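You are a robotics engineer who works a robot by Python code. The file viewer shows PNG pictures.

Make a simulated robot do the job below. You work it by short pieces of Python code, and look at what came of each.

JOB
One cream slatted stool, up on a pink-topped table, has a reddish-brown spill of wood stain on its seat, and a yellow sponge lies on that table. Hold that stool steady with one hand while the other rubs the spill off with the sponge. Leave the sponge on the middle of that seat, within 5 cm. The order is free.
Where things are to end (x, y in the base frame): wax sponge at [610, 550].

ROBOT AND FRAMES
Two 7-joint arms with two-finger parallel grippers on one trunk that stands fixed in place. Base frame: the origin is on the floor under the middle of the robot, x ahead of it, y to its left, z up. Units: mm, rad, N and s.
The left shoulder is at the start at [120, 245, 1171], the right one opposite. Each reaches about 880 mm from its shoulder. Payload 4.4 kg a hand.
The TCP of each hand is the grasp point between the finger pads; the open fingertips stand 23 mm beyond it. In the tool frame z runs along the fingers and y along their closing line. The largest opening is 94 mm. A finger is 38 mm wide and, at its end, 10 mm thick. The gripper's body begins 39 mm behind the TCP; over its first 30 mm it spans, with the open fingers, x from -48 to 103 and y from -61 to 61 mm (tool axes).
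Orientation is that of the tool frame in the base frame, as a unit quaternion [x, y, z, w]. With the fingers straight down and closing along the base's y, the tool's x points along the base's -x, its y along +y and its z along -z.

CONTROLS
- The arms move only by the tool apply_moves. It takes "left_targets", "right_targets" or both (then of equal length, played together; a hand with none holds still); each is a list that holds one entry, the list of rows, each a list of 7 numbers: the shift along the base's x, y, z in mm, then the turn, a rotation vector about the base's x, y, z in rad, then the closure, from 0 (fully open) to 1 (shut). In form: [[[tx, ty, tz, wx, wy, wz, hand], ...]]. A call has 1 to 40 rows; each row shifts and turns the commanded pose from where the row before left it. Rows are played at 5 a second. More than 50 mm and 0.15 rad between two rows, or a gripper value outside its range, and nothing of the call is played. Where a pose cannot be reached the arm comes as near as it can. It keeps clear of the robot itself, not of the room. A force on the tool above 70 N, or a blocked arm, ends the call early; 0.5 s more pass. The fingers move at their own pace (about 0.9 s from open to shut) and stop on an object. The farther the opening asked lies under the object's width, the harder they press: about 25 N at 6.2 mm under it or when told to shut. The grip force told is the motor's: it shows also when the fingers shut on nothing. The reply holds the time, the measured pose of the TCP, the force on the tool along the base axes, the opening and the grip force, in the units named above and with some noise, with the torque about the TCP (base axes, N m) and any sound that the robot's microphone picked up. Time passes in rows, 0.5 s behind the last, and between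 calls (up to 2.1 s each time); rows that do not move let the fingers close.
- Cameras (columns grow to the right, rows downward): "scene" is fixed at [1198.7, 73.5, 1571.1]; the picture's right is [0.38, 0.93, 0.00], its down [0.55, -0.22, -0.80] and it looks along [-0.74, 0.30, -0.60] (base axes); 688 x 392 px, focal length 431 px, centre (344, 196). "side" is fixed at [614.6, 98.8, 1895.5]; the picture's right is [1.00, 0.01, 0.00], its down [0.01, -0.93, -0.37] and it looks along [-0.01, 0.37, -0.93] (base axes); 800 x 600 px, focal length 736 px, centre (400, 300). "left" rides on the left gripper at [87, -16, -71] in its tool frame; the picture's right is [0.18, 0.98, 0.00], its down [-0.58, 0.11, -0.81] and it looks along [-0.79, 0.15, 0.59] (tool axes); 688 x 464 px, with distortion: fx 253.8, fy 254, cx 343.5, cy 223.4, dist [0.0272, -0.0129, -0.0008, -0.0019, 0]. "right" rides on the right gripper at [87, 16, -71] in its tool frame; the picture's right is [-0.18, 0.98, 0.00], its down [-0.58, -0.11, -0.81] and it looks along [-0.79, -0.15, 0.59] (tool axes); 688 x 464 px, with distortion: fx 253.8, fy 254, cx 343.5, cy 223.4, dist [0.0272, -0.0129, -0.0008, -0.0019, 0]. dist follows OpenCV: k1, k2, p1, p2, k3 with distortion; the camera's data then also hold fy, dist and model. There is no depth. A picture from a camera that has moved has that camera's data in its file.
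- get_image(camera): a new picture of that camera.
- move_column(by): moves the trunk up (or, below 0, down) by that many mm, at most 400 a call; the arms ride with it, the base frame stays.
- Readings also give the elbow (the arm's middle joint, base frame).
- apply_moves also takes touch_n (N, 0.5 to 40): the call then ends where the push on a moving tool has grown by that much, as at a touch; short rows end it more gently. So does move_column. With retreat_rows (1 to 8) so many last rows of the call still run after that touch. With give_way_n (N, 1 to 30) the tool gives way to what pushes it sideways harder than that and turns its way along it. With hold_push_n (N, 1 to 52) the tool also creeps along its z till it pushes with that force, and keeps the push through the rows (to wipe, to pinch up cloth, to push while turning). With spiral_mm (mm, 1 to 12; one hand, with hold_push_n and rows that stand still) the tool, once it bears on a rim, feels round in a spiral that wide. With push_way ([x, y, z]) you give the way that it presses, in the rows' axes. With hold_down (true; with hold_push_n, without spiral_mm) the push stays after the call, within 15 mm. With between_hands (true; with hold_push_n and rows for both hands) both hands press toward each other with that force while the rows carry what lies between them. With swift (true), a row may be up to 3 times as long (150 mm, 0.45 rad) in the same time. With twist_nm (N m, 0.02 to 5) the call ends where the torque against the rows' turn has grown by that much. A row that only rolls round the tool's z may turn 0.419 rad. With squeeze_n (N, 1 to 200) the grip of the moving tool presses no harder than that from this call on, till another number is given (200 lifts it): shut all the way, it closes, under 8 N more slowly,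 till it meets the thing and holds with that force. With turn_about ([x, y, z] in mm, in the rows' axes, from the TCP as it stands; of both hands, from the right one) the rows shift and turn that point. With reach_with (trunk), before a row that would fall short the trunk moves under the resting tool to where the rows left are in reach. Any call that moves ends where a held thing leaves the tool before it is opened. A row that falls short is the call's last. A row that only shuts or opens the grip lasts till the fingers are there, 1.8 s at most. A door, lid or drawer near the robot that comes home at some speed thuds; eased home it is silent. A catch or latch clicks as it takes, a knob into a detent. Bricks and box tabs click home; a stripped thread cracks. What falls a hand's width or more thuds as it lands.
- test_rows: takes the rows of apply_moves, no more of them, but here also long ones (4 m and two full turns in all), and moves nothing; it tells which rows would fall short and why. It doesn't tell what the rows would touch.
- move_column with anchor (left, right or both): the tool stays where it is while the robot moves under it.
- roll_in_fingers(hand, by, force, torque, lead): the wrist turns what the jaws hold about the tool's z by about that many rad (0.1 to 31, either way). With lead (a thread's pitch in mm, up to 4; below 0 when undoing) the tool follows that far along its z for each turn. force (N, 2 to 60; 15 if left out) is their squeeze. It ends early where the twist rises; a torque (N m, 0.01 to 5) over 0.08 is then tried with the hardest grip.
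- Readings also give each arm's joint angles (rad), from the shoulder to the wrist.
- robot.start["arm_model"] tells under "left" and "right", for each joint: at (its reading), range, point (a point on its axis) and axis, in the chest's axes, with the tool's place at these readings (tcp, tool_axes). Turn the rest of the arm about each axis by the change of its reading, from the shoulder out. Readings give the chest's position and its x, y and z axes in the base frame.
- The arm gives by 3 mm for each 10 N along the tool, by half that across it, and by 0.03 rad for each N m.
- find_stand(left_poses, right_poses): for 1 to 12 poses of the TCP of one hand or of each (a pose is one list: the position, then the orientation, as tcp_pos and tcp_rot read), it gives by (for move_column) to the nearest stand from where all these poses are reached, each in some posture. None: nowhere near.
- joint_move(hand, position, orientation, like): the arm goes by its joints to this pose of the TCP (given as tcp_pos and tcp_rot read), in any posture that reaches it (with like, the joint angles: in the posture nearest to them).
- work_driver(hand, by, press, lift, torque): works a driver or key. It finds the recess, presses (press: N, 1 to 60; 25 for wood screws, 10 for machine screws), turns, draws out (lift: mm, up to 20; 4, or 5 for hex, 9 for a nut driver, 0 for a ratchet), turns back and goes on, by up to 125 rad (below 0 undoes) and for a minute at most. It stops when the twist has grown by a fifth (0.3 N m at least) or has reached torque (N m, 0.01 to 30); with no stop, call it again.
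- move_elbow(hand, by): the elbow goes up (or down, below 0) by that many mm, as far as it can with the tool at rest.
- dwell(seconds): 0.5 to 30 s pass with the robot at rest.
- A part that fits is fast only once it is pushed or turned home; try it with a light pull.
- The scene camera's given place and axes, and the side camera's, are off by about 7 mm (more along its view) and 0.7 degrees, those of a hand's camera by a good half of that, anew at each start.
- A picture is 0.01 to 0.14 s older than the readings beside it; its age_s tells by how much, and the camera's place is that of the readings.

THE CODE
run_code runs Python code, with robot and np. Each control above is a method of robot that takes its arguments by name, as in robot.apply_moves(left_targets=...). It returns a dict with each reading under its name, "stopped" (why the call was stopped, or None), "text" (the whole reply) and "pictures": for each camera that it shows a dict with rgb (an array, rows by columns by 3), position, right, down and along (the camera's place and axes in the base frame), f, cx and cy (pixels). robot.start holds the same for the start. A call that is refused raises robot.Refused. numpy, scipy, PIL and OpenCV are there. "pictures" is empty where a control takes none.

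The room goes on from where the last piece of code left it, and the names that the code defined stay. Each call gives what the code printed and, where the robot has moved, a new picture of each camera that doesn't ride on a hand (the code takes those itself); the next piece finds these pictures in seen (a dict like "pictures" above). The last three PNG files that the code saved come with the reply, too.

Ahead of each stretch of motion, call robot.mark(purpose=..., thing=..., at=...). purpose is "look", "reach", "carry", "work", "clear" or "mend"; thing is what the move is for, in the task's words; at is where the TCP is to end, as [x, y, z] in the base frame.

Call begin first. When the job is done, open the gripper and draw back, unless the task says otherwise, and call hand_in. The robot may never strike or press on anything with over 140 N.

Request:
begin()

```text
The code runs in /workdir/runs/start0.
clock: 0.0
left_tcp_pos: [338.1, 357.8, 1258.8]
left_tcp_rot: [-0.001, 1.0, 0.0, 0.0]
left_wrist_force: [-0.6, -0.4, 0.4]
left_moment: [-0.02, 0.01, 0.0]
left_finger_gap: 94.1
left_grip_force: 0.1
left_joint angles: [0.141, 1.744, 0.953, 2.309, -0.836, 2.011, -2.096]
left_elbow: [164.8, 607.7, 1255.7]
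right_tcp_pos: [459.4, 13.0, 1305.6]
right_tcp_rot: [0.0, 1.0, 0.002, 0.001]
right_wrist_force: [0.2, 0.4, 0.5]
right_moment: [0.03, 0.02, 0.02]
right_finger_gap: 93.8
right_grip_force: 0.0
right_joint angles: [2.238, 0.826, -1.105, 1.861, -0.993, 1.766, -1.496]
right_elbow: [456.3, -327.0, 1383.0]
trunk travel left (down, up): [-185.0, 204.0]
chest position: [98.1, 0.1, 1176.1]
chest axes: [[0.9656, 0.0004, -0.2602], [-0.0004, 1.0, 0.0], [0.2602, 0.0001, 0.9656]]
at 0 s; pictures: scene, side
```

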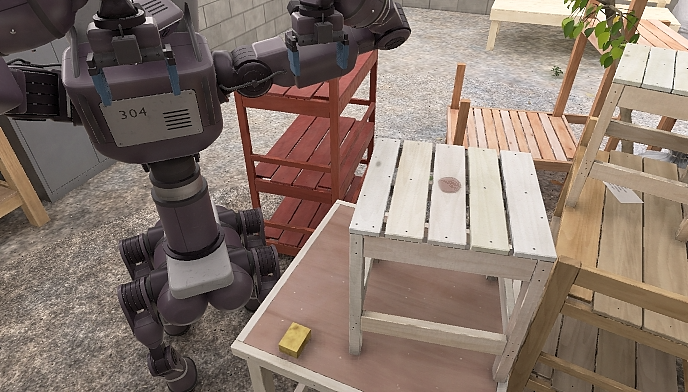

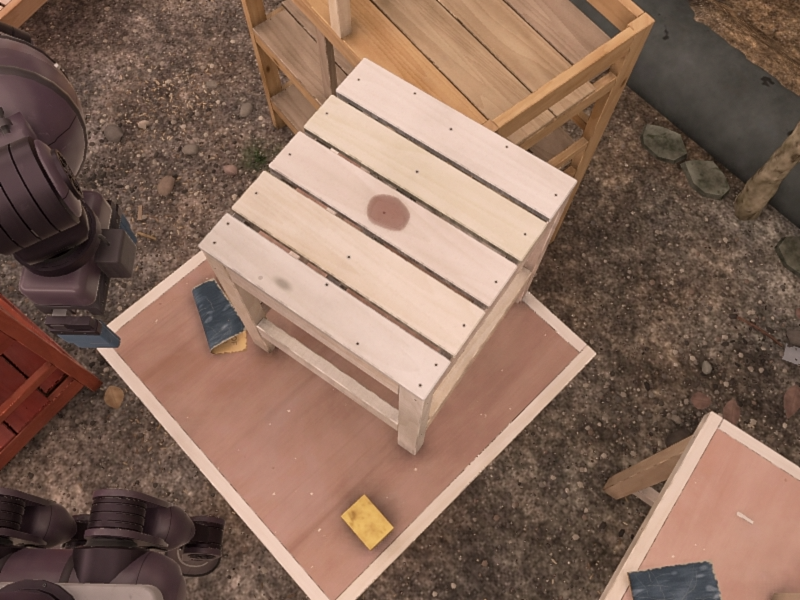

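```python
from PIL import Image
import cv2
S=robot.start
print([k for k in S.keys()])
print(S['arm_model'])
P={}
for c in ['scene','side','left','right']:
    r=robot.get_image(camera=c)
    P[c]=r['pictures'][c]
    print(c,{k:v for k,v in P[c].items() if k!='rgb'})
def save(p,name,box=None,s=1):
    im=Image.fromarray(p['rgb'])
    if box: im=im.crop(box)
    im=im.resize((int(im.width*s),int(im.height*s)),Image.BICUBIC); im.save(name)
save(P['scene'],'a.png',(220,100,620,392),3)
save(P['left'],'b.png',None,1.5)
save(P['right'],'c.png',None,1.5)
```

```text
['stopped', 'text', 'clock', 'left_tcp_pos', 'left_tcp_rot', 'left_wrist_force', 'left_moment', 'left_finger_gap', 'left_grip_force', 'left_joint angles', 'left_elbow', 'right_tcp_pos', 'right_tcp_rot', 'right_wrist_force', 'right_moment', 'right_finger_gap', 'right_grip_force', 'right_joint angles', 'right_elbow', 'trunk travel left (down, up)', 'chest position', 'chest axes', 'pictures', 'arm_model']
{'left': {'at': [0.14155, 1.74411, 0.95225, 2.30907, -0.83531, 2.00992, -2.09597], 'range': [[-1.15192, 2.96706], [-0.40143, 2.56563], [-2.56563, 2.56563], [0.03491, 2.51327], [-2.86234, 2.86234], [-2.00713, 2.00713], [-3.00197, 3.00197]], 'point': [[20.0, 170.8, 0.0], [23.1, 244.7, 0.2], [25.1, 355.3, 19.7], [44.3, 608.2, 92.9], [90.9, 541.3, 174.1], [168.0, 357.3, 298.3], [182.3, 357.3, 245.2]], 'axis': [[0.0, -0.9553, -0.2955], [0.99, -0.0417, 0.1348], [-0.0178, -0.9846, -0.1736], [0.8877, 0.0643, -0.4558], [-0.3282, 0.7827, -0.5288], [0.8349, 0.5022, 0.2251], [-0.2603, 0.0, 0.9655]], 'slides': [False, False, False, False, False, False, False], 'tcp': [210.2, 357.3, 141.9], 'tool_axes': [[-0.9655, -0.0009, -0.2603], [-0.0009, 1.0, -0.0003], [0.2603, 0.0, -0.9655]]}, 'right': {'at': [2.23716, 0.82484, -1.10532, 1.85965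, -0.99327, 1.76645, -1.4954], 'range': [[-1.15192, 2.96706], [-0.40143, 2.56563], [-2.56563, 2.56563], [0.03491, 2.51327], [-2.86234, 2.86234], [-2.00713, 2.00713], [-3.00197, 3.00197]], 'point': [[20.0, -170.8, 0.0], [37.2, -234.3, 33.8], [113.6, -270.3, 107.8], [294.2, -325.0, 292.4], [302.1, -218.3, 334.5], [273.3, 11.5, 374.4], [287.7, 11.6, 321.3]], 'axis': [[0.0, -0.9553, 0.2955], [0.6181, -0.2323, -0.751], [0.6803, -0.3206, 0.6591], [-0.7291, -0.2045, 0.6531], [-0.1224, 0.9779, 0.1696], [-0.9622, -0.075, -0.2618], [0.2624, 0.0014, -0.965]], 'slides': [False, False, False, False, False, False, False], 'tcp': [315.8, 11.8, 218.0], 'tool_axes': [[-0.965, 0.0003, -0.2624], [-0.0001, 1.0, 0.0014], [0.2624, 0.0014, -0.965]]}}
scene {'position': array([1198.7,   73.5, 1571.1]), 'right': array([0.3761, 0.9266, 0.    ]), 'down': array([ 0.5531, -0.2245, -0.8023]), 'along': array([-0.7434,  0.3017, -0.597 ]), 'f': 431.1, 'cx': 344.0, 'cy': 196.0, 'age_s': 0.033}
side {'position': array([ 614.6,   98.8, 1895.5]), 'right': array([0.9999, 0.0135, 0.    ]), 'down': array([ 0.0125, -0.9297, -0.3681]), 'along': array([-0.005 ,  0.3681, -0.9298]), 'f': 736.2, 'cx': 400.0, 'cy': 300.0, 'age_s': 0.034}
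left {'position': array([ 251.5,  341.7, 1330.1]), 'right': array([-0.1852,  0.9827, -0.001 ]), 'down': array([0.5803, 0.1102, 0.807 ]), 'along': array([ 0.7931,  0.1488, -0.5906]), 'f': 253.8, 'cx': 343.5, 'cy': 223.4, 'fy': 254.0, 'dist': array([ 0.0272, -0.0129, -0.0008, -0.0019,  0.    ]), 'model': 'radial', 'age_s': 0.05}
right {'position': array([ 372.6,   29.2, 1377.3]), 'right': array([0.1836, 0.983 , 0.0011]), 'down': array([ 0.5789, -0.109 ,  0.8081]), 'along': array([ 0.7945, -0.1477, -0.589 ]), 'f': 253.8, 'cx': 343.5, 'cy': 223.4, 'fy': 254.0, 'dist': array([ 0.0272, -0.0129, -0.0008, -0.0019,  0.    ]), 'model': 'radial', 'age_s': 0.029}
at 0 s; pictures: a.png, b.png, c.png
```

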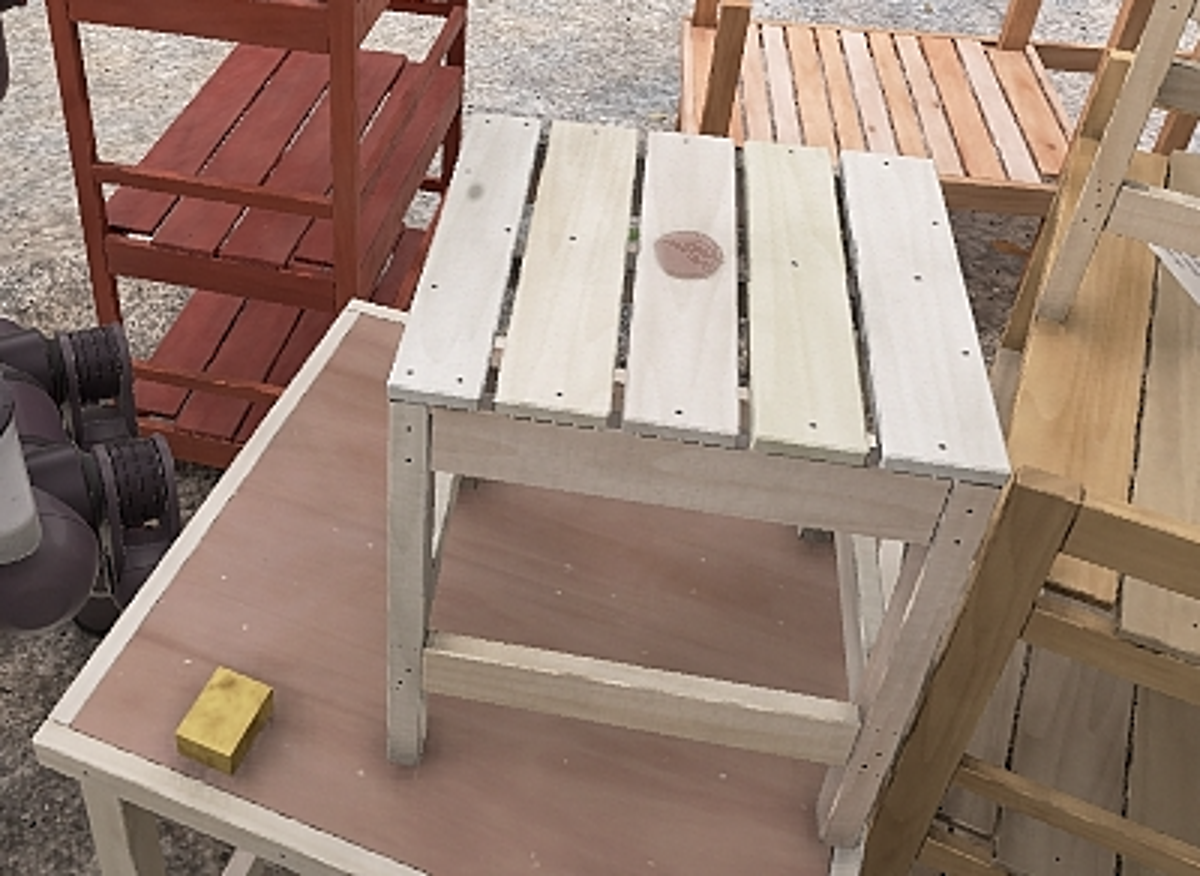

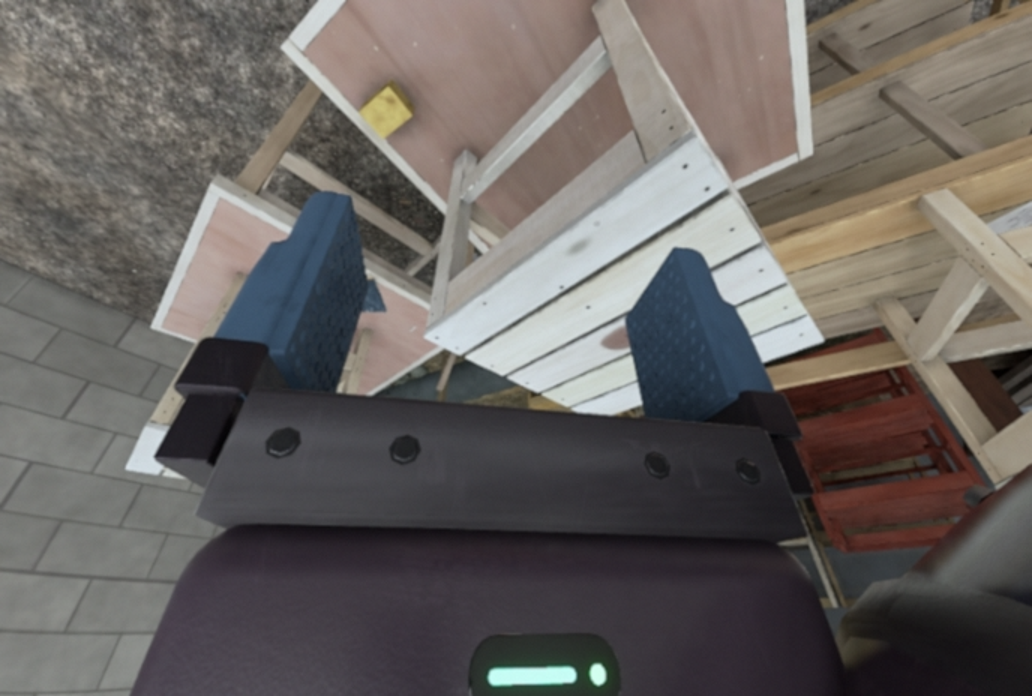

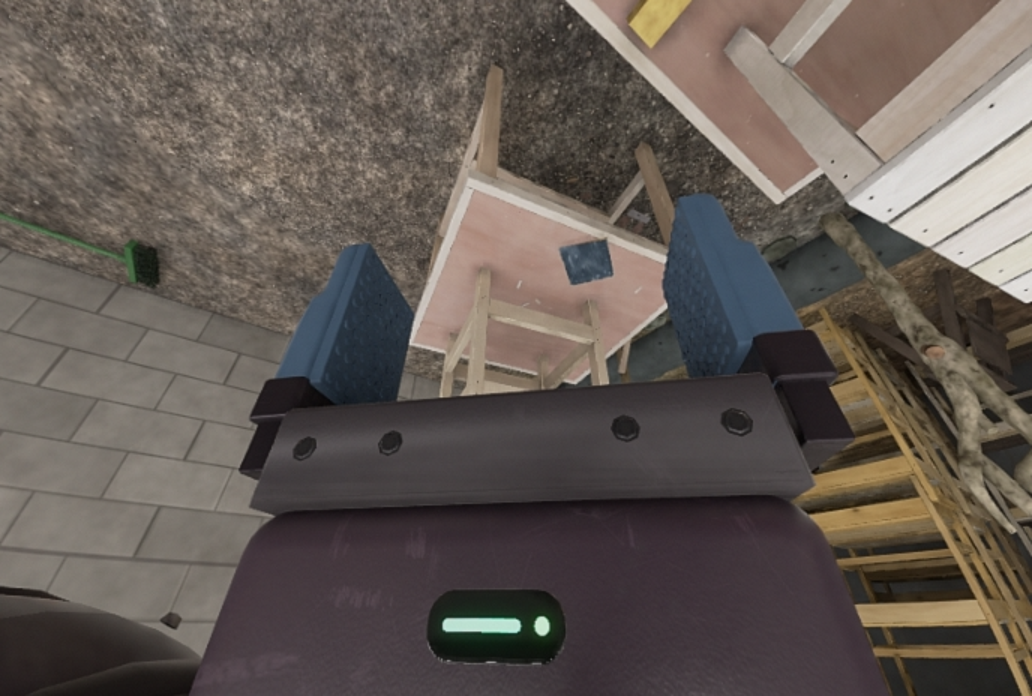

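```python
save(P['side'],'a.png',(180,40,600,460),2.5)
save(P['side'],'b.png',(300,400,460,600),6)
save(P['scene'],'c.png',(260,300,380,380),9)
```

```text
at 0 s; pictures: a.png, b.png, c.png
```

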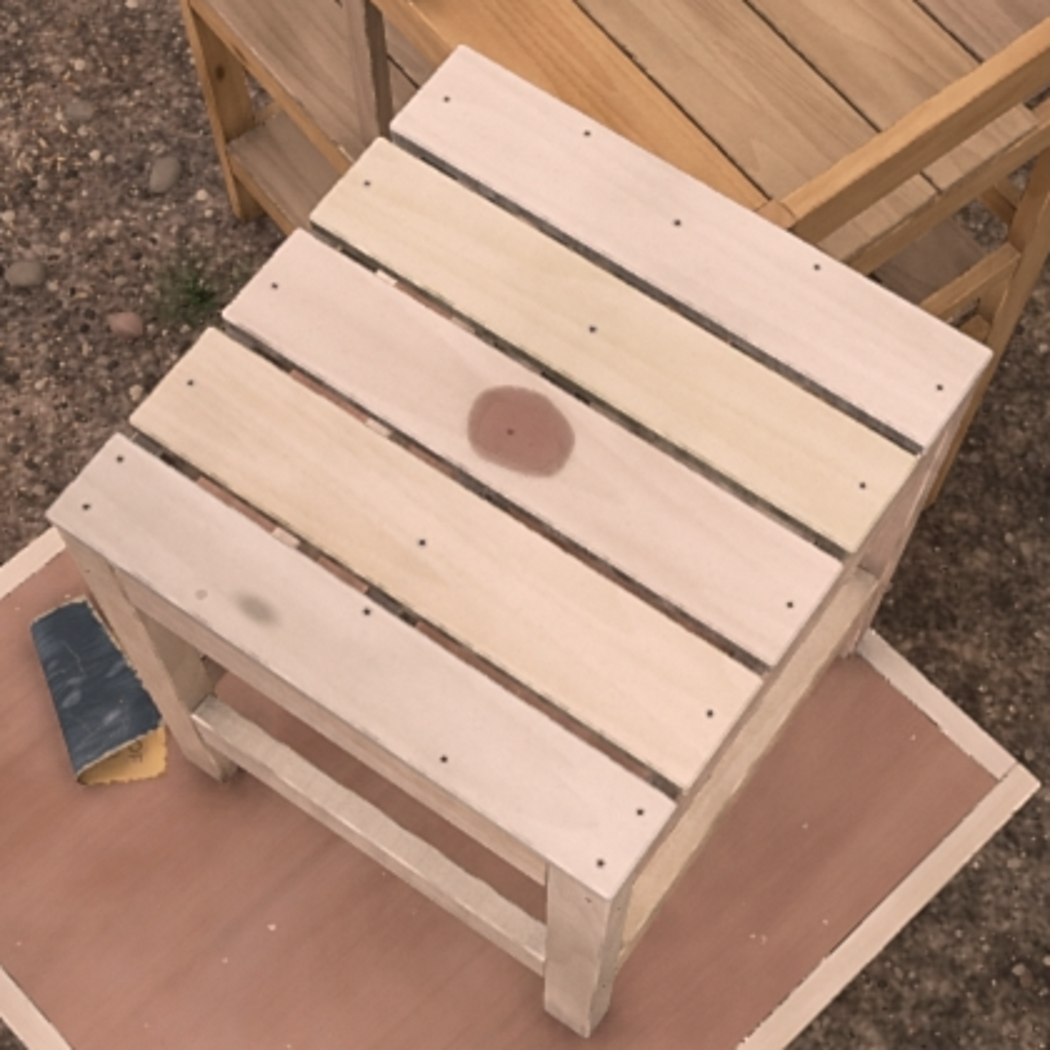

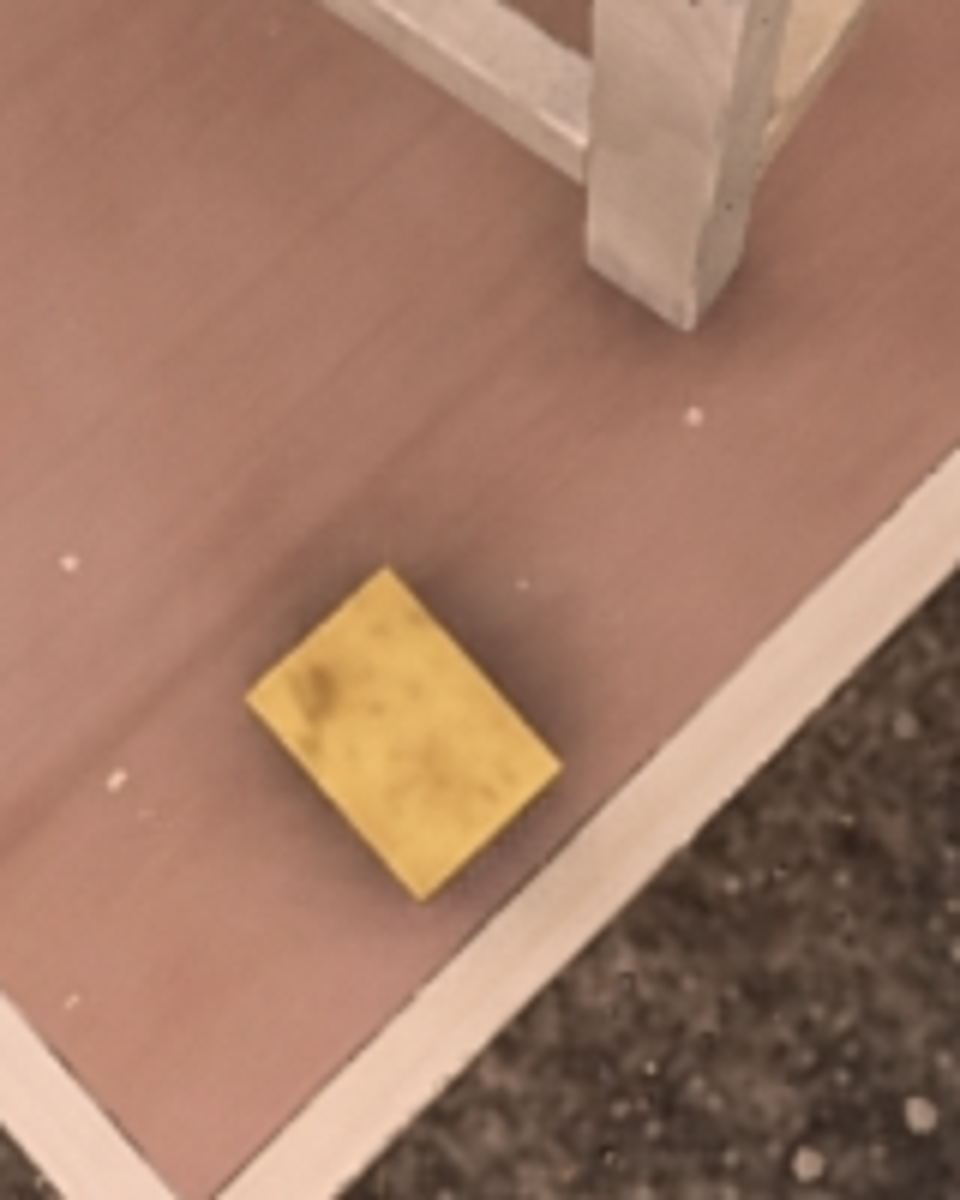

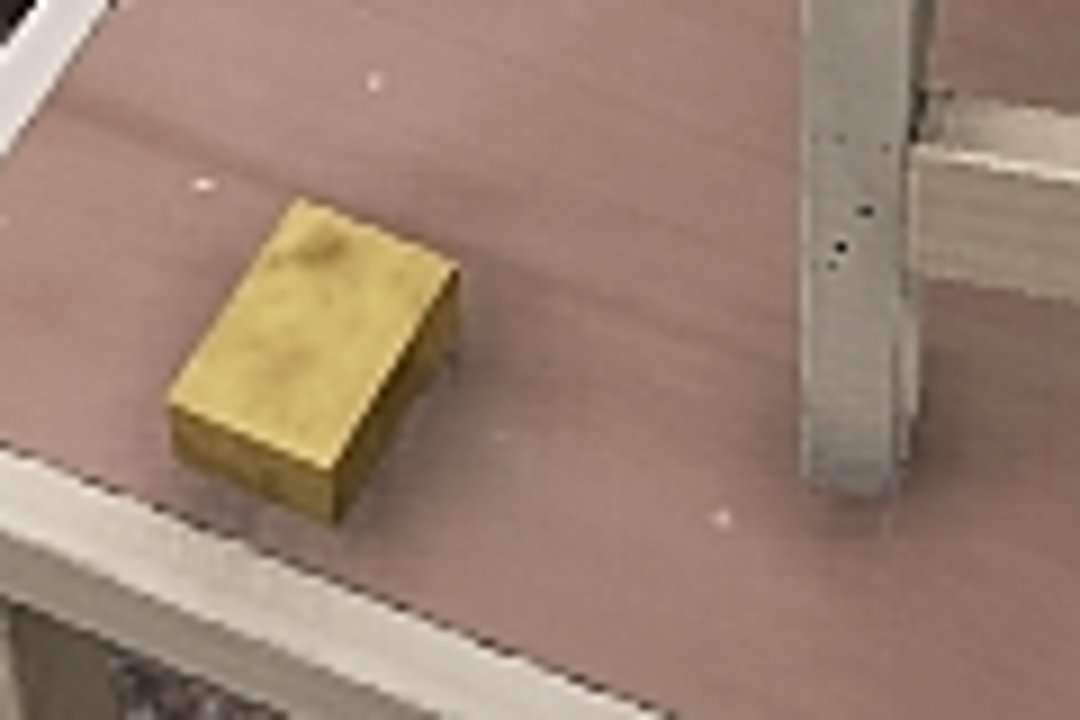

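```python
def ray(p,uv):
    u,v=uv
    if 'dist' in p:
        K=np.array([[p['f'],0,p['cx']],[0,p.get('fy',p['f']),p['cy']],[0,0,1]])
        x,y=cv2.undistortPoints(np.array([[[u,v]]],float),K,np.array(p['dist']))[0,0]
    else:
        x=(u-p['cx'])/p['f'];y=(v-p['cy'])/p['f']
    d=p['along']+x*p['right']+y*p['down']
    return np.array(p['position'],float),d/np.linalg.norm(d)
def tri(obs):
    A=np.zeros((3,3));b=np.zeros(3);R=[ray(p,uv) for p,uv in obs]
    for o,d in R:
        M=np.eye(3)-np.outer(d,d);A+=M;b+=M@o
    X=np.linalg.solve(A,b)
    return X,[round(float(np.linalg.norm(np.cross(X-o,d))),1) for o,d in R]
def onz(p,uv,z):
    o,d=ray(p,uv);return o+d*(z-o[2])/d[2]
def proj(p,X):
    v=np.array(X,float)-p['position'];c=np.array([v@p['right'],v@p['down'],v@p['along']])
    K=np.array([[p['f'],0,p['cx']],[0,p.get('fy',p['f']),p['cy']],[0,0,1]])
    return cv2.projectPoints(c[None],np.zeros(3),np.zeros(3),K,np.array(p.get('dist',np.zeros(5)),float))[0].ravel()
np.set_printoptions(precision=3,suppress=True)
sc=lambda u,v:(220+u/3,100+v/3)
sd=lambda u,v:(180+u/2.5,40+v/2.5)
sd2=lambda u,v:(300+u/6,400+v/6)
sc2=lambda u,v:(260+u/9,300+v/9)
pts={'seatNear':(sc(389,385),sd(611,897)),'seatLeft':(sc(471,113),sd(48,516)),'seatFar':(sc(932,160),sd(463,45)),'seatRight':(sc(1010,474),sd(992,352)),
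'spill':(sc(688,255),sd(521,431)),
'spA':(sc2(299,198),sd2(245,697)),'spB':(sc2(460,265),sd2(386,566)),'spC':(sc2(333,468),sd2(564,767)),'spD':(sc2(167,402),sd2(423,902)),
'dot1':(sc2(375,80),sd2(69,563)),'dot2':(sc2(203,184),sd2(117,778)),'dot3':(sc2(722,517),sd2(694,416)),'foot':(sc2(893,500),sd2(690,331))}
T={}
for k,(a,b) in pts.items():
    X,e=tri([(P['scene'],a),(P['side'],b)]);T[k]=X
    print(k,X,e,'L',proj(P['left'],X)*1.5,'R',proj(P['right'],X)*1.5)
print(onz(P['scene'],sc2(333,524),T['dot1'][2]))
save(P['left'],'a.png',(220,0,570,290),3.5)
save(P['right'],'b.png',(380,0,688,220),3.5)
```

```text
seatNear [ 640.575  310.973 1044.816] [0.4, 0.4] L [432.886 328.758] R [856.299 183.385]
seatLeft [ 353.087  504.81  1047.839] [0.4, 0.4] L [715.629 121.061] R [-12651.697   9675.057]
seatFar [ 555.787  806.164 1046.994] [1.0, 1.0] L [836.892 334.318] R [-921.716  770.946]
seatRight [ 843.637  611.564 1042.247] [1.0, 1.0] L [602.556 414.231] R [1030.821  286.185]
spill [ 593.508  558.034 1046.756] [0.8, 0.8] L [636.272 329.921] R [1159.022  106.304]
spA [517.968 210.813 666.997] [0.7, 0.7] L [397.627  73.634] R [670.082 -53.661]
spB [554.601 245.821 664.988] [0.8, 0.8] L [421.862 103.82 ] R [692.623 -23.79 ]
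spC [603.764 194.175 667.61 ] [0.9, 0.9] L [390.672 129.308] R [650.882  28.873]
spD [567.084 159.419 666.141] [0.7, 0.7] L [366.387 101.115] R [628.142   2.823]
dot1 [465.583 248.181 640.042] [0.6, 0.6] L [425.053  30.99 ] R [ 701.124 -122.948]
dot2 [481.793 191.166 639.073] [0.2, 0.2] L [385.593  34.993] R [652.637 -92.893]
dot3 [638.377 290.627 639.139] [0.4, 0.4] L [449.362 151.177] R [708.315  35.382]
foot [639.481 328.634 621.168] [11.7, 11.7] L [470.626 150.497] R [730.057  26.803]
[601.814 193.856 640.042]
at 0 s; pictures: a.png, b.png
```

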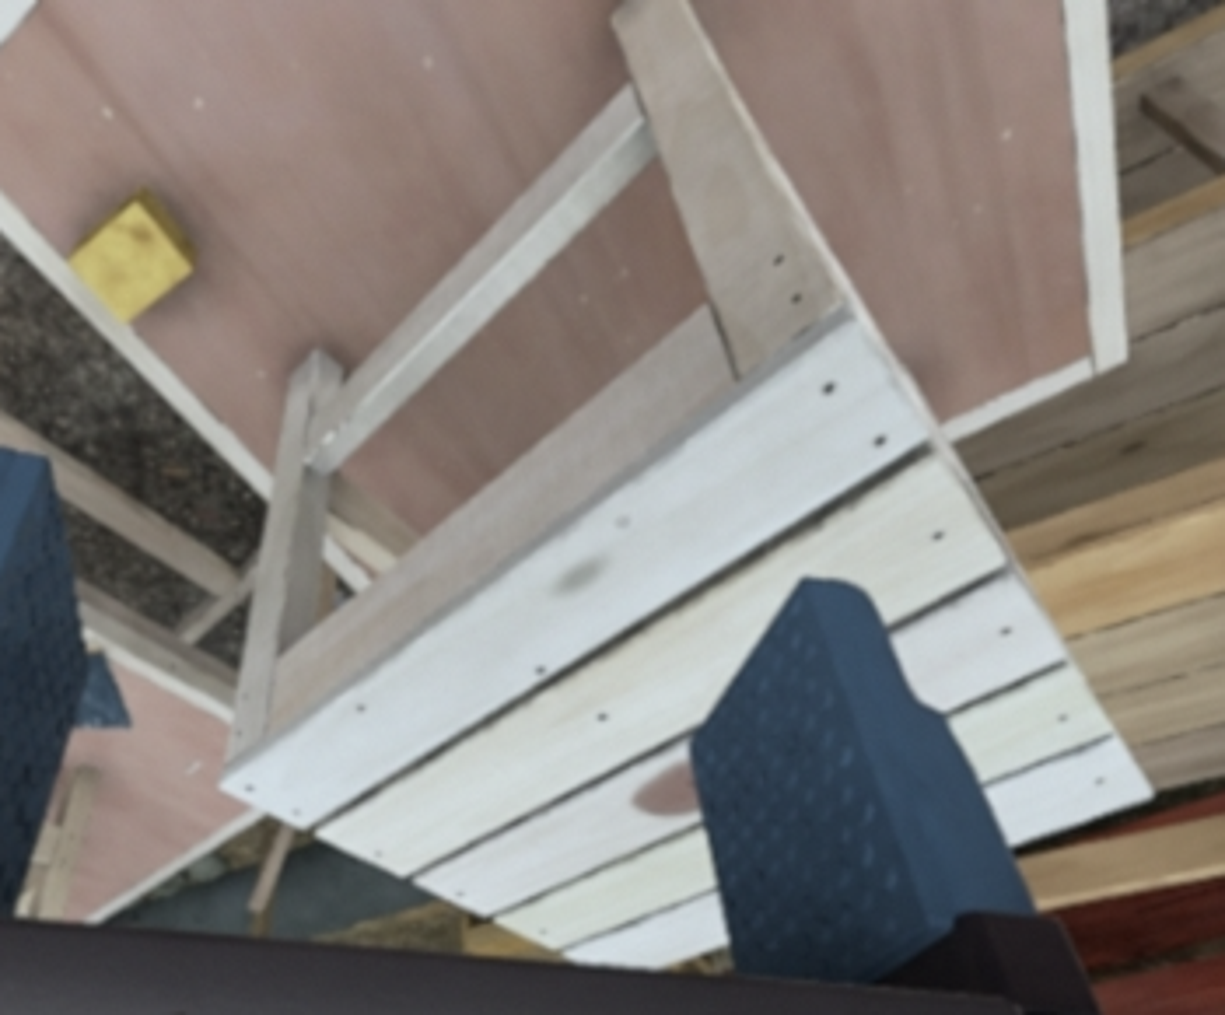

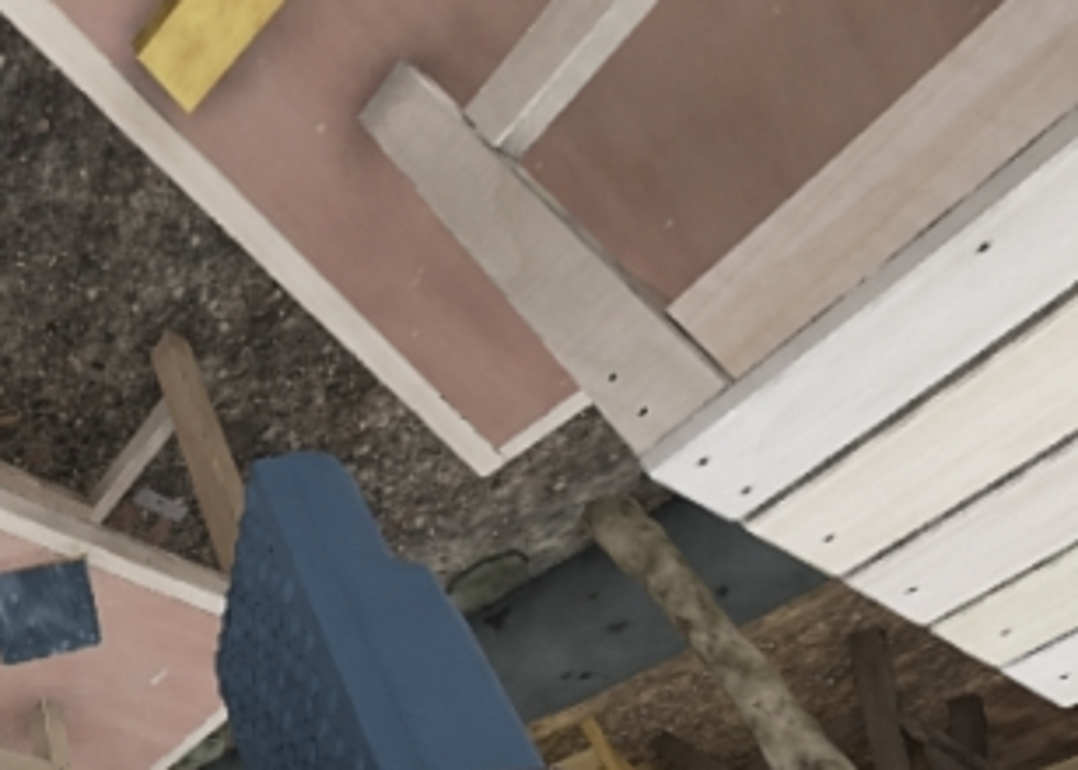

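```python
from scipy.optimize import least_squares
from scipy.spatial.transform import Rotation as Rot
L=lambda u,v:(220+u/3.5-.5,v/3.5-.5)
Rr=lambda u,v:(380+u/3.5-.5,v/3.5-.5)
obs={k:{'scene':a,'side':b} for k,(a,b) in pts.items() if k!='foot'}
for k,v in dict(seatNear=(221,789),seatLeft=(856,315),seatFar=(1154,795),spA=(139,195),spB=(193,268),spC=(126,323),spD=(68,262),dot1=(199,102),dot2=(107,113),dot3=(261,373)).items(): obs[k]['left']=L(*v)
for k,v in dict(seatNear=(648,474),spC=(190,113),spD=(137,56),dot3=(321,127),seatRight=(1062,708)).items(): obs[k]['right']=Rr(*v)
obs['s1']={'scene':sc(410,372),'side':sd(600,862),'left':L(249,788),'right':Rr(703,461)}
obs['s2']={'scene':sc(460,380),'side':sd(640,812),'left':L(296,811),'right':Rr(746,490)}
obs['s3']={'scene':sc(434,286),'side':sd(444,759),'left':L(361,708),'right':Rr(983,246)}
obs['s4']={'scene':sc(509,229),'side':sd(367,611),'left':L(540,669)}
obs['s5']={'scene':sc(573,238),'side':sd(422,542),'left':L(602,716)}
obs['s6']={'scene':sc(559,394),'side':sd(710,713),'left':L(378,853),'right':Rr(829,538)}
obs['s7']={'scene':sc(679,412),'side':sd(790,604),'left':L(460,893),'right':Rr(911,590)}
obs['s8']={'side':sd(86,507),'left':L(828,387)}
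obs['s9']={'side':sd(120,459),'left':L(880,441)}
obs['s10']={'side':sd(190,383),'left':L(937,535),'scene':sc(597,132)}
def adj(p,x):
    q=dict(p);R=Rot.from_rotvec(x[3:]).as_matrix()
    q['position']=p['position']+x[:3]
    for a in('right','down','along'):q[a]=R@p[a]
    return q
def bundle(P,obs,cams):
    keys=list(obs)
    X0=np.array([tri([(P[c],uv) for c,uv in obs[k].items()])[0] for k in keys])
    n=len(cams)
    def res(x):
        r=[];Q={}
        for i,c in enumerate(cams):
            xi=x[6*i:6*i+6];Q[c]=adj(P[c],xi)
            s=1 if c in('scene','side') else .55
            r+=list(xi[:3]/(5*s))+list(xi[3:]/(np.radians(.5)*s))
        for j,k in enumerate(keys):
            X=x[6*n+3*j:6*n+3*j+3]
            for c,uv in obs[k].items(): r+=list((proj(Q[c],X)-uv)/.6)
        return np.array(r)
    s=least_squares(res,np.r_[np.zeros(6*n),X0.ravel()],x_scale='jac')
    Q={c:adj(P[c],s.x[6*i:6*i+6]) for i,c in enumerate(cams)}
    for i,c in enumerate(cams):print(c,s.x[6*i:6*i+3],np.degrees(s.x[6*i+3:6*i+6]))
    print('rms',np.sqrt(np.mean(s.fun**2)))
    C=np.linalg.inv(s.jac.T@s.jac);sdv=np.sqrt(np.diag(C))
    W={k:s.x[6*n+3*j:6*n+3*j+3] for j,k in enumerate(keys)}
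    for j,k in enumerate(keys):print(k,W[k].round(1),sdv[6*n+3*j:6*n+3*j+3].round(1))
    return Q,W,s
Q,W,sol=bundle(P,obs,['scene','side','left','right'])
print('seat mid',np.mean([W[k] for k in W if k.startswith('seat')],0))
print('sponge',np.mean([W['sp'+k] for k in 'ABCD'],0),[np.linalg.norm(W['sp'+a]-W['sp'+b]) for a,b in('AB','BC','CD','DA')])
```

```text
scene [-1.25  -1.527  1.691] [-0.036 -0.101  0.267]
side [ 3.458 -5.288 -2.172] [ 0.036 -0.374  0.124]
left [ 0.994  1.604 -0.606] [ 0.208 -0.18  -0.008]
right [-1.662  0.457  0.752] [-0.344  0.309  0.122]
rms 0.4004706255899054
seatNear [ 648.8  303.  1054. ] [2.4 2.3 2.9]
seatLeft [ 363.4  495.  1054.3] [2.3 2.9 3.3]
seatFar [ 563.2  790.8 1056.2] [2.8 4.3 3.6]
seatRight [ 848.   598.5 1054.4] [3.1 3.4 3.4]
spill [ 601.5  545.9 1056.5] [2.5 3.2 3.6]
spA [530.  203.8 682.7] [2.8 2.9 5.2]
spB [566.9 237.6 684.3] [2.8 2.9 5.2]
spC [614.9 187.8 684.8] [2.8 2.9 5.1]
spD [579.3 153.4 684.3] [2.8 2.9 5.1]
dot1 [479.6 240.  659.2] [2.8 3.  5.5]
dot2 [496.  184.  659.4] [2.8 2.9 5.4]
dot3 [648.9 282.3 658.3] [3.  3.1 5.4]
s1 [ 643.5  319.  1056.1] [2.4 2.4 2.9]
s2 [ 662.1  344.1 1055.8] [2.4 2.4 2.9]
s3 [ 568.7  368.5 1056.4] [2.2 2.4 2.9]
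s4 [ 527.9  444.1 1057. ] [2.3 2.6 3.1]
s5 [ 553.6  482.  1056.7] [2.4 2.8 3.1]
s6 [ 696.   394.2 1056.2] [2.5 2.6 3. ]
s7 [ 736.6  452.2 1055.8] [2.7 2.8 3.1]
s8 [ 383.9  497.5 1058.3] [2.3 2.9 3.3]
s9 [ 398.3  525.  1058.5] [2.3 3.  3.3]
s10 [ 430.3  570.  1057.5] [2.4 3.2 3.3]
seat mid [ 605.841  546.808 1054.717]
sponge [572.78  195.677 684.023] [np.float64(50.06493642675485), np.float64(69.12019293279536), np.float64(49.486304714673786), np.float64(70.54340832909664)]
at 0 s; pictures: none, as the robot has not moved
```

```python
AM=S['arm_model']
def fk(side,q,chest=None):
    m=AM[side]; chest=chest or S
    C=np.array(chest['chest axes']).T; c=np.array(chest['chest position'])
    R=np.eye(3);t=np.zeros(3);pts=[]
    for i in range(7):
        p=np.array(m['point'][i]);a=np.array(m['axis'][i]);a=a/np.linalg.norm(a)
        pts.append(R@p+t)
        Ri=Rot.from_rotvec(a*(q[i]-m['at'][i])).as_matrix()
        t=R@(p-Ri@p)+t;R=R@Ri
    tcp=R@np.array(m['tcp'])+t; Rt=R@np.array(m['tool_axes']).T
    return C@tcp+c,C@Rt,np.array(pts)@C.T+c
for s in('left','right'):
    print(fk(s,S[s+'_joint angles']))
R0=Rot.from_quat([0,1,0,0])
def yaw(d):return Rot.from_euler('z',d,degrees=True)*R0
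def seg(p0,r0,p1,r1,n,g):
    d=(np.array(p1)-p0)/n;w=(r1*r0.inv()).as_rotvec()/n
    return [list(map(float,[*d,*w,g])) for _ in range(n)]
pl=np.array(S['left_tcp_pos']);rl=Rot.from_quat(S['left_tcp_rot'])
rows=seg(pl,rl,[520,190,1100],yaw(-46),8,0)+seg(np.array([520,190,1100]),yaw(-46),[573,196,690],yaw(-46),10,0)
r=robot.test_rows(left_targets=[rows]);print({k:v for k,v in r.items()})
print(robot.find_stand(left_poses=[[573,196,690,*yaw(-46).as_quat()],[601,546,1090,*yaw(-34).as_quat()]]))
```

```text
(array([ 337.824,  357.73 , 1258.473]), array([[-1.   , -0.002,  0.   ],
       [-0.002,  1.   ,  0.001],
       [-0.   ,  0.001, -1.   ]]), array([[ 117.344,  170.908, 1170.896],
       [ 120.348,  244.81 , 1170.284],
       [ 127.299,  355.415, 1188.582],
       [ 164.758,  608.339, 1254.247],
       [ 230.902,  541.483, 1320.553],
       [ 337.737,  357.553, 1420.473],
       [ 337.74 ,  357.613, 1365.478]]))
(array([ 459.382,   11.781, 1304.771]), array([[-1.   , -0.001,  0.003],
       [-0.001,  1.   ,  0.002],
       [-0.003,  0.002, -1.   ]]), array([[ 117.48 , -170.692, 1170.896],
       [ 142.901, -234.177, 1199.074],
       [ 235.859, -270.24 , 1250.73 ],
       [ 458.112, -325.097, 1382.205],
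       [ 476.546, -218.383, 1420.836],
       [ 458.853,   11.397, 1466.849],
       [ 459.004,   11.526, 1411.829]]))
{'stopped': None, 'text': 'left hand would fall short: row 11, 12, 13, 14, 15, 16, 17, 18 (row 11: joint 1, 2 at its end (1 is at the shoulder); short by 10.0 mm and 0.0 rad; another posture of the arm reaches the last pose; with reach_with the robot looks for a place from which the rows are in reach)', 'left hand would fall short': 'row 11, 12, 13, 14, 15, 16, 17, 18 (row 11: joint 1, 2 at its end (1 is at the shoulder); short by 10.0 mm and 0.0 rad; another posture of the arm reaches the last pose; with reach_with the robot looks for a place from which the rows are in reach)', 'pictures': {}}
{'stopped': None, 'text': 'by: 0.0', 'by': 0.0, 'pictures': {}}
at 0 s; pictures: scene, side
```

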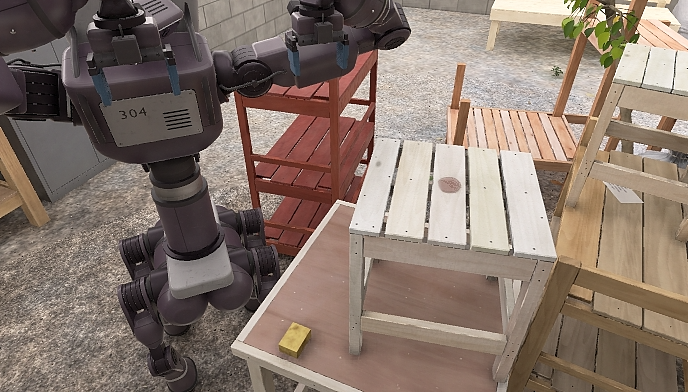

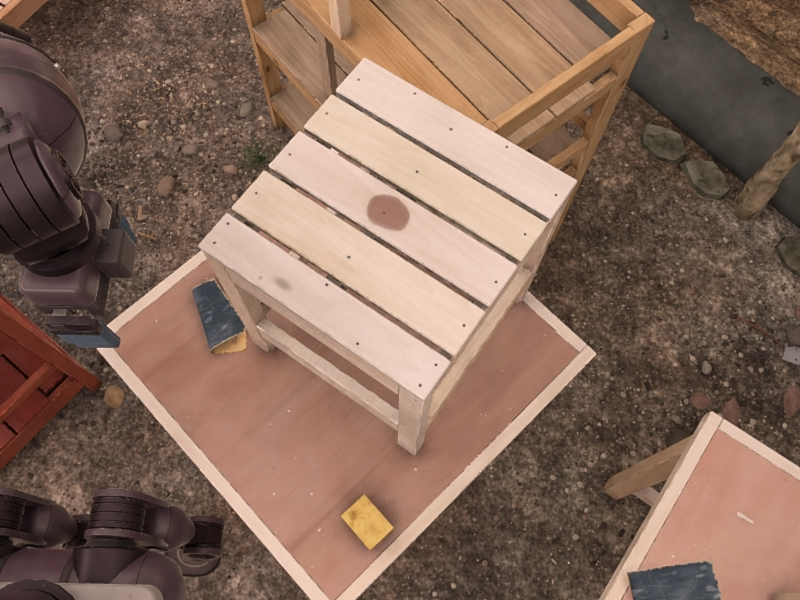

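```python
def ik(side,p,r,q0,fix=None,chest=None,w=0.01):
    rg=np.array(AM[side]['range']);q0=np.clip(q0,rg[:,0]+1e-4,rg[:,1]-1e-4);Rm=r.as_matrix()
    def f(q):
        t,R,_=fk(side,q,chest)
        e=[*(t-p),*(300*Rot.from_matrix(R@Rm.T).as_rotvec()),*(w*(q-q0))]
        if fix is not None:e.append(300*(q[fix[0]]-fix[1]))
        return e
    s=least_squares(f,q0,bounds=(rg[:,0],rg[:,1]),max_nfev=60)
    return s.x,np.linalg.norm(s.fun[:6])
O=W['seatNear'].copy();O[2]=0
e1=W['seatLeft']-W['seatNear'];e1[2]=0;L1=np.linalg.norm(e1);e1/=L1
e2=np.array([e1[1],-e1[0],0]);L2=(W['seatRight']-W['seatNear'])@e2
print(e1,e2,L1,L2)
def dstool(X):
    X=np.atleast_2d(X)-O;a=X@e1;b=X@e2;z=X[:,2]
    return np.sqrt(np.maximum(0,np.maximum(-a,a-L1))**2+np.maximum(0,np.maximum(-b,b-L2))**2+np.maximum(0,z-1056)**2)
def clear(pts):
    ln=lambda a,b:np.linspace(a,b,20)
    return dstool(ln(pts[1],pts[3])).min().round(),dstool(np.r_[ln(pts[3],pts[4]),ln(pts[4],pts[5])]).min().round()
def family(side,p,r,qs,j=0,vals=np.arange(-1,2.9,.3)):
    for v in vals:
        q,e=ik(side,np.array(p,float),r,np.array(qs),fix=(j,v))
        if e<2:
            pts=fk(side,q)[2];print(q.round(2),pts[3].round(),clear(pts))
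ql=S['left_joint angles']
for p,y in(([338,358,1259],0),([520,190,1100],-46),([550,190,900],-46),([573,196,690],-46),([601,546,1090],-34)):
    print(p,y);family('left',p,yaw(y),ql)
```

```text
[-0.83   0.558  0.   ] [0.558 0.83  0.   ] 343.9621596818662 356.352079828343
[338, 358, 1259] 0
[-1.    1.77  1.95  2.3  -0.89  1.87 -2.23] [ 119.  599. 1300.] (np.float64(322.0), np.float64(338.0))
[-0.7   1.78  1.68  2.29 -0.87  1.91 -2.2 ] [ 130.  602. 1288.] (np.float64(310.0), np.float64(329.0))
[-0.4   1.78  1.42  2.29 -0.86  1.94 -2.17] [ 140.  605. 1277.] (np.float64(298.0), np.float64(320.0))
[-0.1   1.77  1.16  2.3  -0.85  1.98 -2.14] [ 152.  607. 1266.] (np.float64(286.0), np.float64(308.0))
[ 1.4   2.27 -0.55  2.37 -0.76  1.68 -2.44] [  64.  561. 1359.] (np.float64(342.0), np.float64(375.0))
[ 1.7   2.16 -0.77  2.38 -0.8   1.79 -2.33] [  92.  583. 1326.] (np.float64(327.0), np.float64(357.0))
[ 2.    2.11 -1.03  2.4  -0.83  1.85 -2.27] [ 109.  593. 1306.] (np.float64(317.0), np.float64(345.0))
[ 2.3   2.09 -1.31  2.4  -0.85  1.89 -2.23] [ 123.  598. 1292.] (np.float64(309.0), np.float64(334.0))
[ 2.6   2.08 -1.6   2.41 -0.87  1.93 -2.19] [ 134.  601. 1280.] (np.float64(302.0), np.float64(324.0))
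[520, 190, 1100] -46
[-1.    2.47  1.44  2.05 -1.23  1.34 -2.81] [ 349.  484. 1331.] (np.float64(260.0), np.float64(256.0))
[-0.7   2.52  1.09  2.06 -1.1   1.18 -2.88] [ 337.  459. 1381.] (np.float64(298.0), np.float64(264.0))
[ 1.4   1.17 -0.77  2.18 -1.45  1.82 -2.62] [ 407.  506. 1173.] (np.float64(117.0), np.float64(117.0))
[ 1.7   1.31 -1.17  2.19 -1.36  1.57 -2.66] [ 392.  512. 1254.] (np.float64(190.0), np.float64(198.0))
[ 2.    1.34 -1.54  2.2  -1.3   1.39 -2.71] [ 379.  503. 1315.] (np.float64(240.0), np.float64(245.0))
[ 2.3   1.32 -1.91  2.2  -1.22  1.22 -2.77] [ 367.  482. 1371.] (np.float64(284.0), np.float64(263.0))
[ 2.6   1.2  -2.3   2.19 -1.09  1.01 -2.87] [ 352.  440. 1435.] (np.float64(330.0), np.float64(264.0))
[550, 190, 900] -46
[ 0.8   0.73 -0.5   2.03 -2.16  1.98 -2.96] [349. 445. 940.] (np.float64(50.0), np.float64(50.0))
[ 1.1   1.04 -0.96  2.05 -1.89  1.59 -2.77] [ 390.  498. 1064.] (np.float64(8.0), np.float64(5.0))
[ 1.4   1.14 -1.35  2.05 -1.77  1.34 -2.7 ] [ 414.  497. 1149.] (np.float64(93.0), np.float64(60.0))
[ 1.7   1.14 -1.73  2.05 -1.68  1.11 -2.66] [ 433.  476. 1219.] (np.float64(161.0), np.float64(96.0))
[ 2.    1.06 -2.12  2.05 -1.57  0.85 -2.64] [ 450.  432. 1289.] (np.float64(226.0), np.float64(123.0))
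[ 2.3   0.81 -2.56  2.04 -1.3   0.47 -2.73] [ 464.  333. 1366.] (np.float64(304.0), np.float64(144.0))
[573, 196, 690] -46
[ 1.1   0.87 -1.39  1.62 -2.05  1.12 -2.86] [ 405.  452. 1015.] (np.float64(12.0), np.float64(12.0))
[ 1.4   0.86 -1.83  1.61 -1.88  0.85 -2.73] [ 456.  424. 1086.] (np.float64(31.0), np.float64(15.0))
[ 1.7   0.7  -2.31  1.61 -1.66  0.51 -2.62] [ 501.  350. 1154.] (np.float64(107.0), np.float64(54.0))
[601, 546, 1090] -34
at 0 s; pictures: none, as the robot has not moved
```

```python
def family(side,p,r,qs,j=2,vals=np.arange(-2.5,1.3,.25),chest=None):
    for v in vals:
        q0=np.array(qs,float);q0[j]=v
        q,e=ik(side,np.array(p,float),r,q0,fix=(j,v),chest=chest)
        if e<2:
            pts=fk(side,q,chest)[2];print(q.round(2),pts[3].round(),[float(x) for x in clear(pts)])
qn=[1,.8,-1,1.6,-1.8,1.2,0]
for p,y in(([573,196,690],134),([550,190,900],134),([520,190,1100],134),([601,546,1090],134)):
    print(p,y);family('left',p,yaw(y),qn)
```

```text
[573, 196, 690] 134
[ 1.8   0.59 -2.5   1.6  -1.53  0.35  0.53] [ 514.  305. 1176.] [141.0, 78.0]
[ 1.67  0.73 -2.25  1.61 -1.7   0.56  0.51] [ 497.  362. 1147.] [98.0, 48.0]
[ 1.51  0.82 -2.    1.61 -1.81  0.74  0.46] [ 474.  403. 1112.] [58.0, 26.0]
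[ 1.35  0.87 -1.75  1.62 -1.91  0.9   0.39] [ 447.  431. 1074.] [19.0, 11.0]
[ 1.18  0.88 -1.5   1.62 -2.    1.06  0.32] [ 419.  448. 1034.] [8.0, 8.0]
[ 1.01  0.85 -1.25  1.61 -2.1   1.2   0.23] [388. 454. 992.] [21.0, 21.0]
[ 0.85  0.78 -1.    1.61 -2.22  1.35  0.13] [354. 448. 947.] [45.0, 45.0]
[ 0.7   0.66 -0.75  1.6  -2.38  1.5  -0.01] [318. 426. 901.] [83.0, 83.0]
[ 0.59  0.49 -0.5   1.6  -2.57  1.63 -0.18] [281. 384. 857.] [138.0, 124.0]
[ 0.51  0.28 -0.25  1.59 -2.82  1.74 -0.41] [250. 321. 824.] [208.0, 131.0]
[550, 190, 900] 134
[ 2.26  0.85 -2.5   2.04 -1.36  0.53  0.44] [ 463.  351. 1357.] [293.0, 142.0]
[ 2.1   1.01 -2.25  2.04 -1.52  0.75  0.49] [ 455.  410. 1313.] [248.0, 130.0]
[ 1.91  1.1  -2.    2.05 -1.61  0.94  0.5 ] [ 445.  449. 1268.] [205.0, 116.0]
[ 1.72  1.14 -1.75  2.05 -1.68  1.1   0.48] [ 434.  475. 1223.] [164.0, 98.0]
[ 1.52  1.15 -1.5   2.05 -1.74  1.25  0.46] [ 422.  491. 1177.] [121.0, 76.0]
[ 1.32  1.12 -1.25  2.05 -1.8   1.4   0.43] [ 408.  500. 1129.] [73.0, 48.0]
[ 1.13  1.05 -1.    2.05 -1.88  1.56  0.38] [ 393.  499. 1074.] [18.0, 12.0]
[ 0.95  0.93 -0.75  2.04 -1.98  1.75  0.31] [ 373.  484. 1011.] [3.0, 3.0]
[ 0.8   0.73 -0.5   2.03 -2.16  1.98  0.18] [349. 445. 940.] [49.0, 49.0]
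[520, 190, 1100] 134
[ 2.74  1.09 -2.5   2.18 -0.96  0.87  0.17] [ 342.  402. 1472.] [353.0, 264.0]
[ 2.56  1.22 -2.25  2.19 -1.11  1.04  0.29] [ 354.  447. 1426.] [324.0, 264.0]
[ 2.37  1.3  -2.    2.19 -1.2   1.17  0.36] [ 364.  474. 1385.] [295.0, 264.0]
[ 2.17  1.34 -1.75  2.2  -1.26  1.3   0.4 ] [ 373.  492. 1347.] [265.0, 258.0]
[ 1.97  1.34 -1.5   2.2  -1.3   1.41  0.44] [ 381.  504. 1309.] [235.0, 242.0]
[ 1.77  1.32 -1.25  2.2  -1.35  1.53  0.47] [ 389.  511. 1269.] [202.0, 213.0]
[ 1.57  1.26 -1.    2.19 -1.4   1.67  0.5 ] [ 398.  513. 1223.] [163.0, 167.0]
[ 1.38  1.16 -0.75  2.18 -1.46  1.84  0.52] [ 409.  505. 1167.] [111.0, 111.0]
[-0.63  2.54  1.    2.06 -1.06  1.13  0.23] [ 333.  451. 1394.] [307.0, 264.0]
[-0.84  2.49  1.25  2.05 -1.16  1.26  0.3 ] [ 343.  473. 1357.] [280.0, 263.0]
[601, 546, 1090] 134
[ 2.48  1.63 -2.5   1.55 -1.11  1.25 -0.69] [ 268.  556. 1348.] [284.0, 196.0]
[ 2.31  1.68 -2.25  1.56 -1.19  1.32 -0.66] [ 263.  566. 1327.] [272.0, 196.0]
[ 2.11  1.71 -2.    1.56 -1.23  1.37 -0.63] [ 260.  574. 1311.] [261.0, 196.0]
[ 1.91  1.72 -1.75  1.57 -1.27  1.42 -0.62] [ 258.  579. 1296.] [252.0, 196.0]
[ 1.7   1.73 -1.5   1.57 -1.3   1.46 -0.61] [ 257.  583. 1283.] [243.0, 196.0]
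[ 1.49  1.72 -1.25  1.57 -1.34  1.5  -0.59] [ 257.  587. 1268.] [234.0, 196.0]
[ 1.29  1.7  -1.    1.56 -1.38  1.55 -0.58] [ 257.  591. 1252.] [224.0, 196.0]
[ 1.11  1.66 -0.75  1.55 -1.43  1.62 -0.57] [ 258.  594. 1231.] [211.0, 187.0]
[ 0.94  1.59 -0.5   1.54 -1.51  1.71 -0.57] [ 261.  596. 1203.] [192.0, 169.0]
[ 0.83  1.47 -0.25  1.54 -1.64  1.84 -0.57] [ 270.  593. 1161.] [163.0, 139.0]
[-0.93  2.17  1.    1.42 -1.14  1.35 -0.68] [ 260.  557. 1314.] [268.0, 196.0]
[-1.13  2.15  1.25  1.41 -1.21  1.4  -0.66] [ 258.  564. 1300.] [260.0, 196.0]
at 0 s; pictures: none, as the robot has not moved
```

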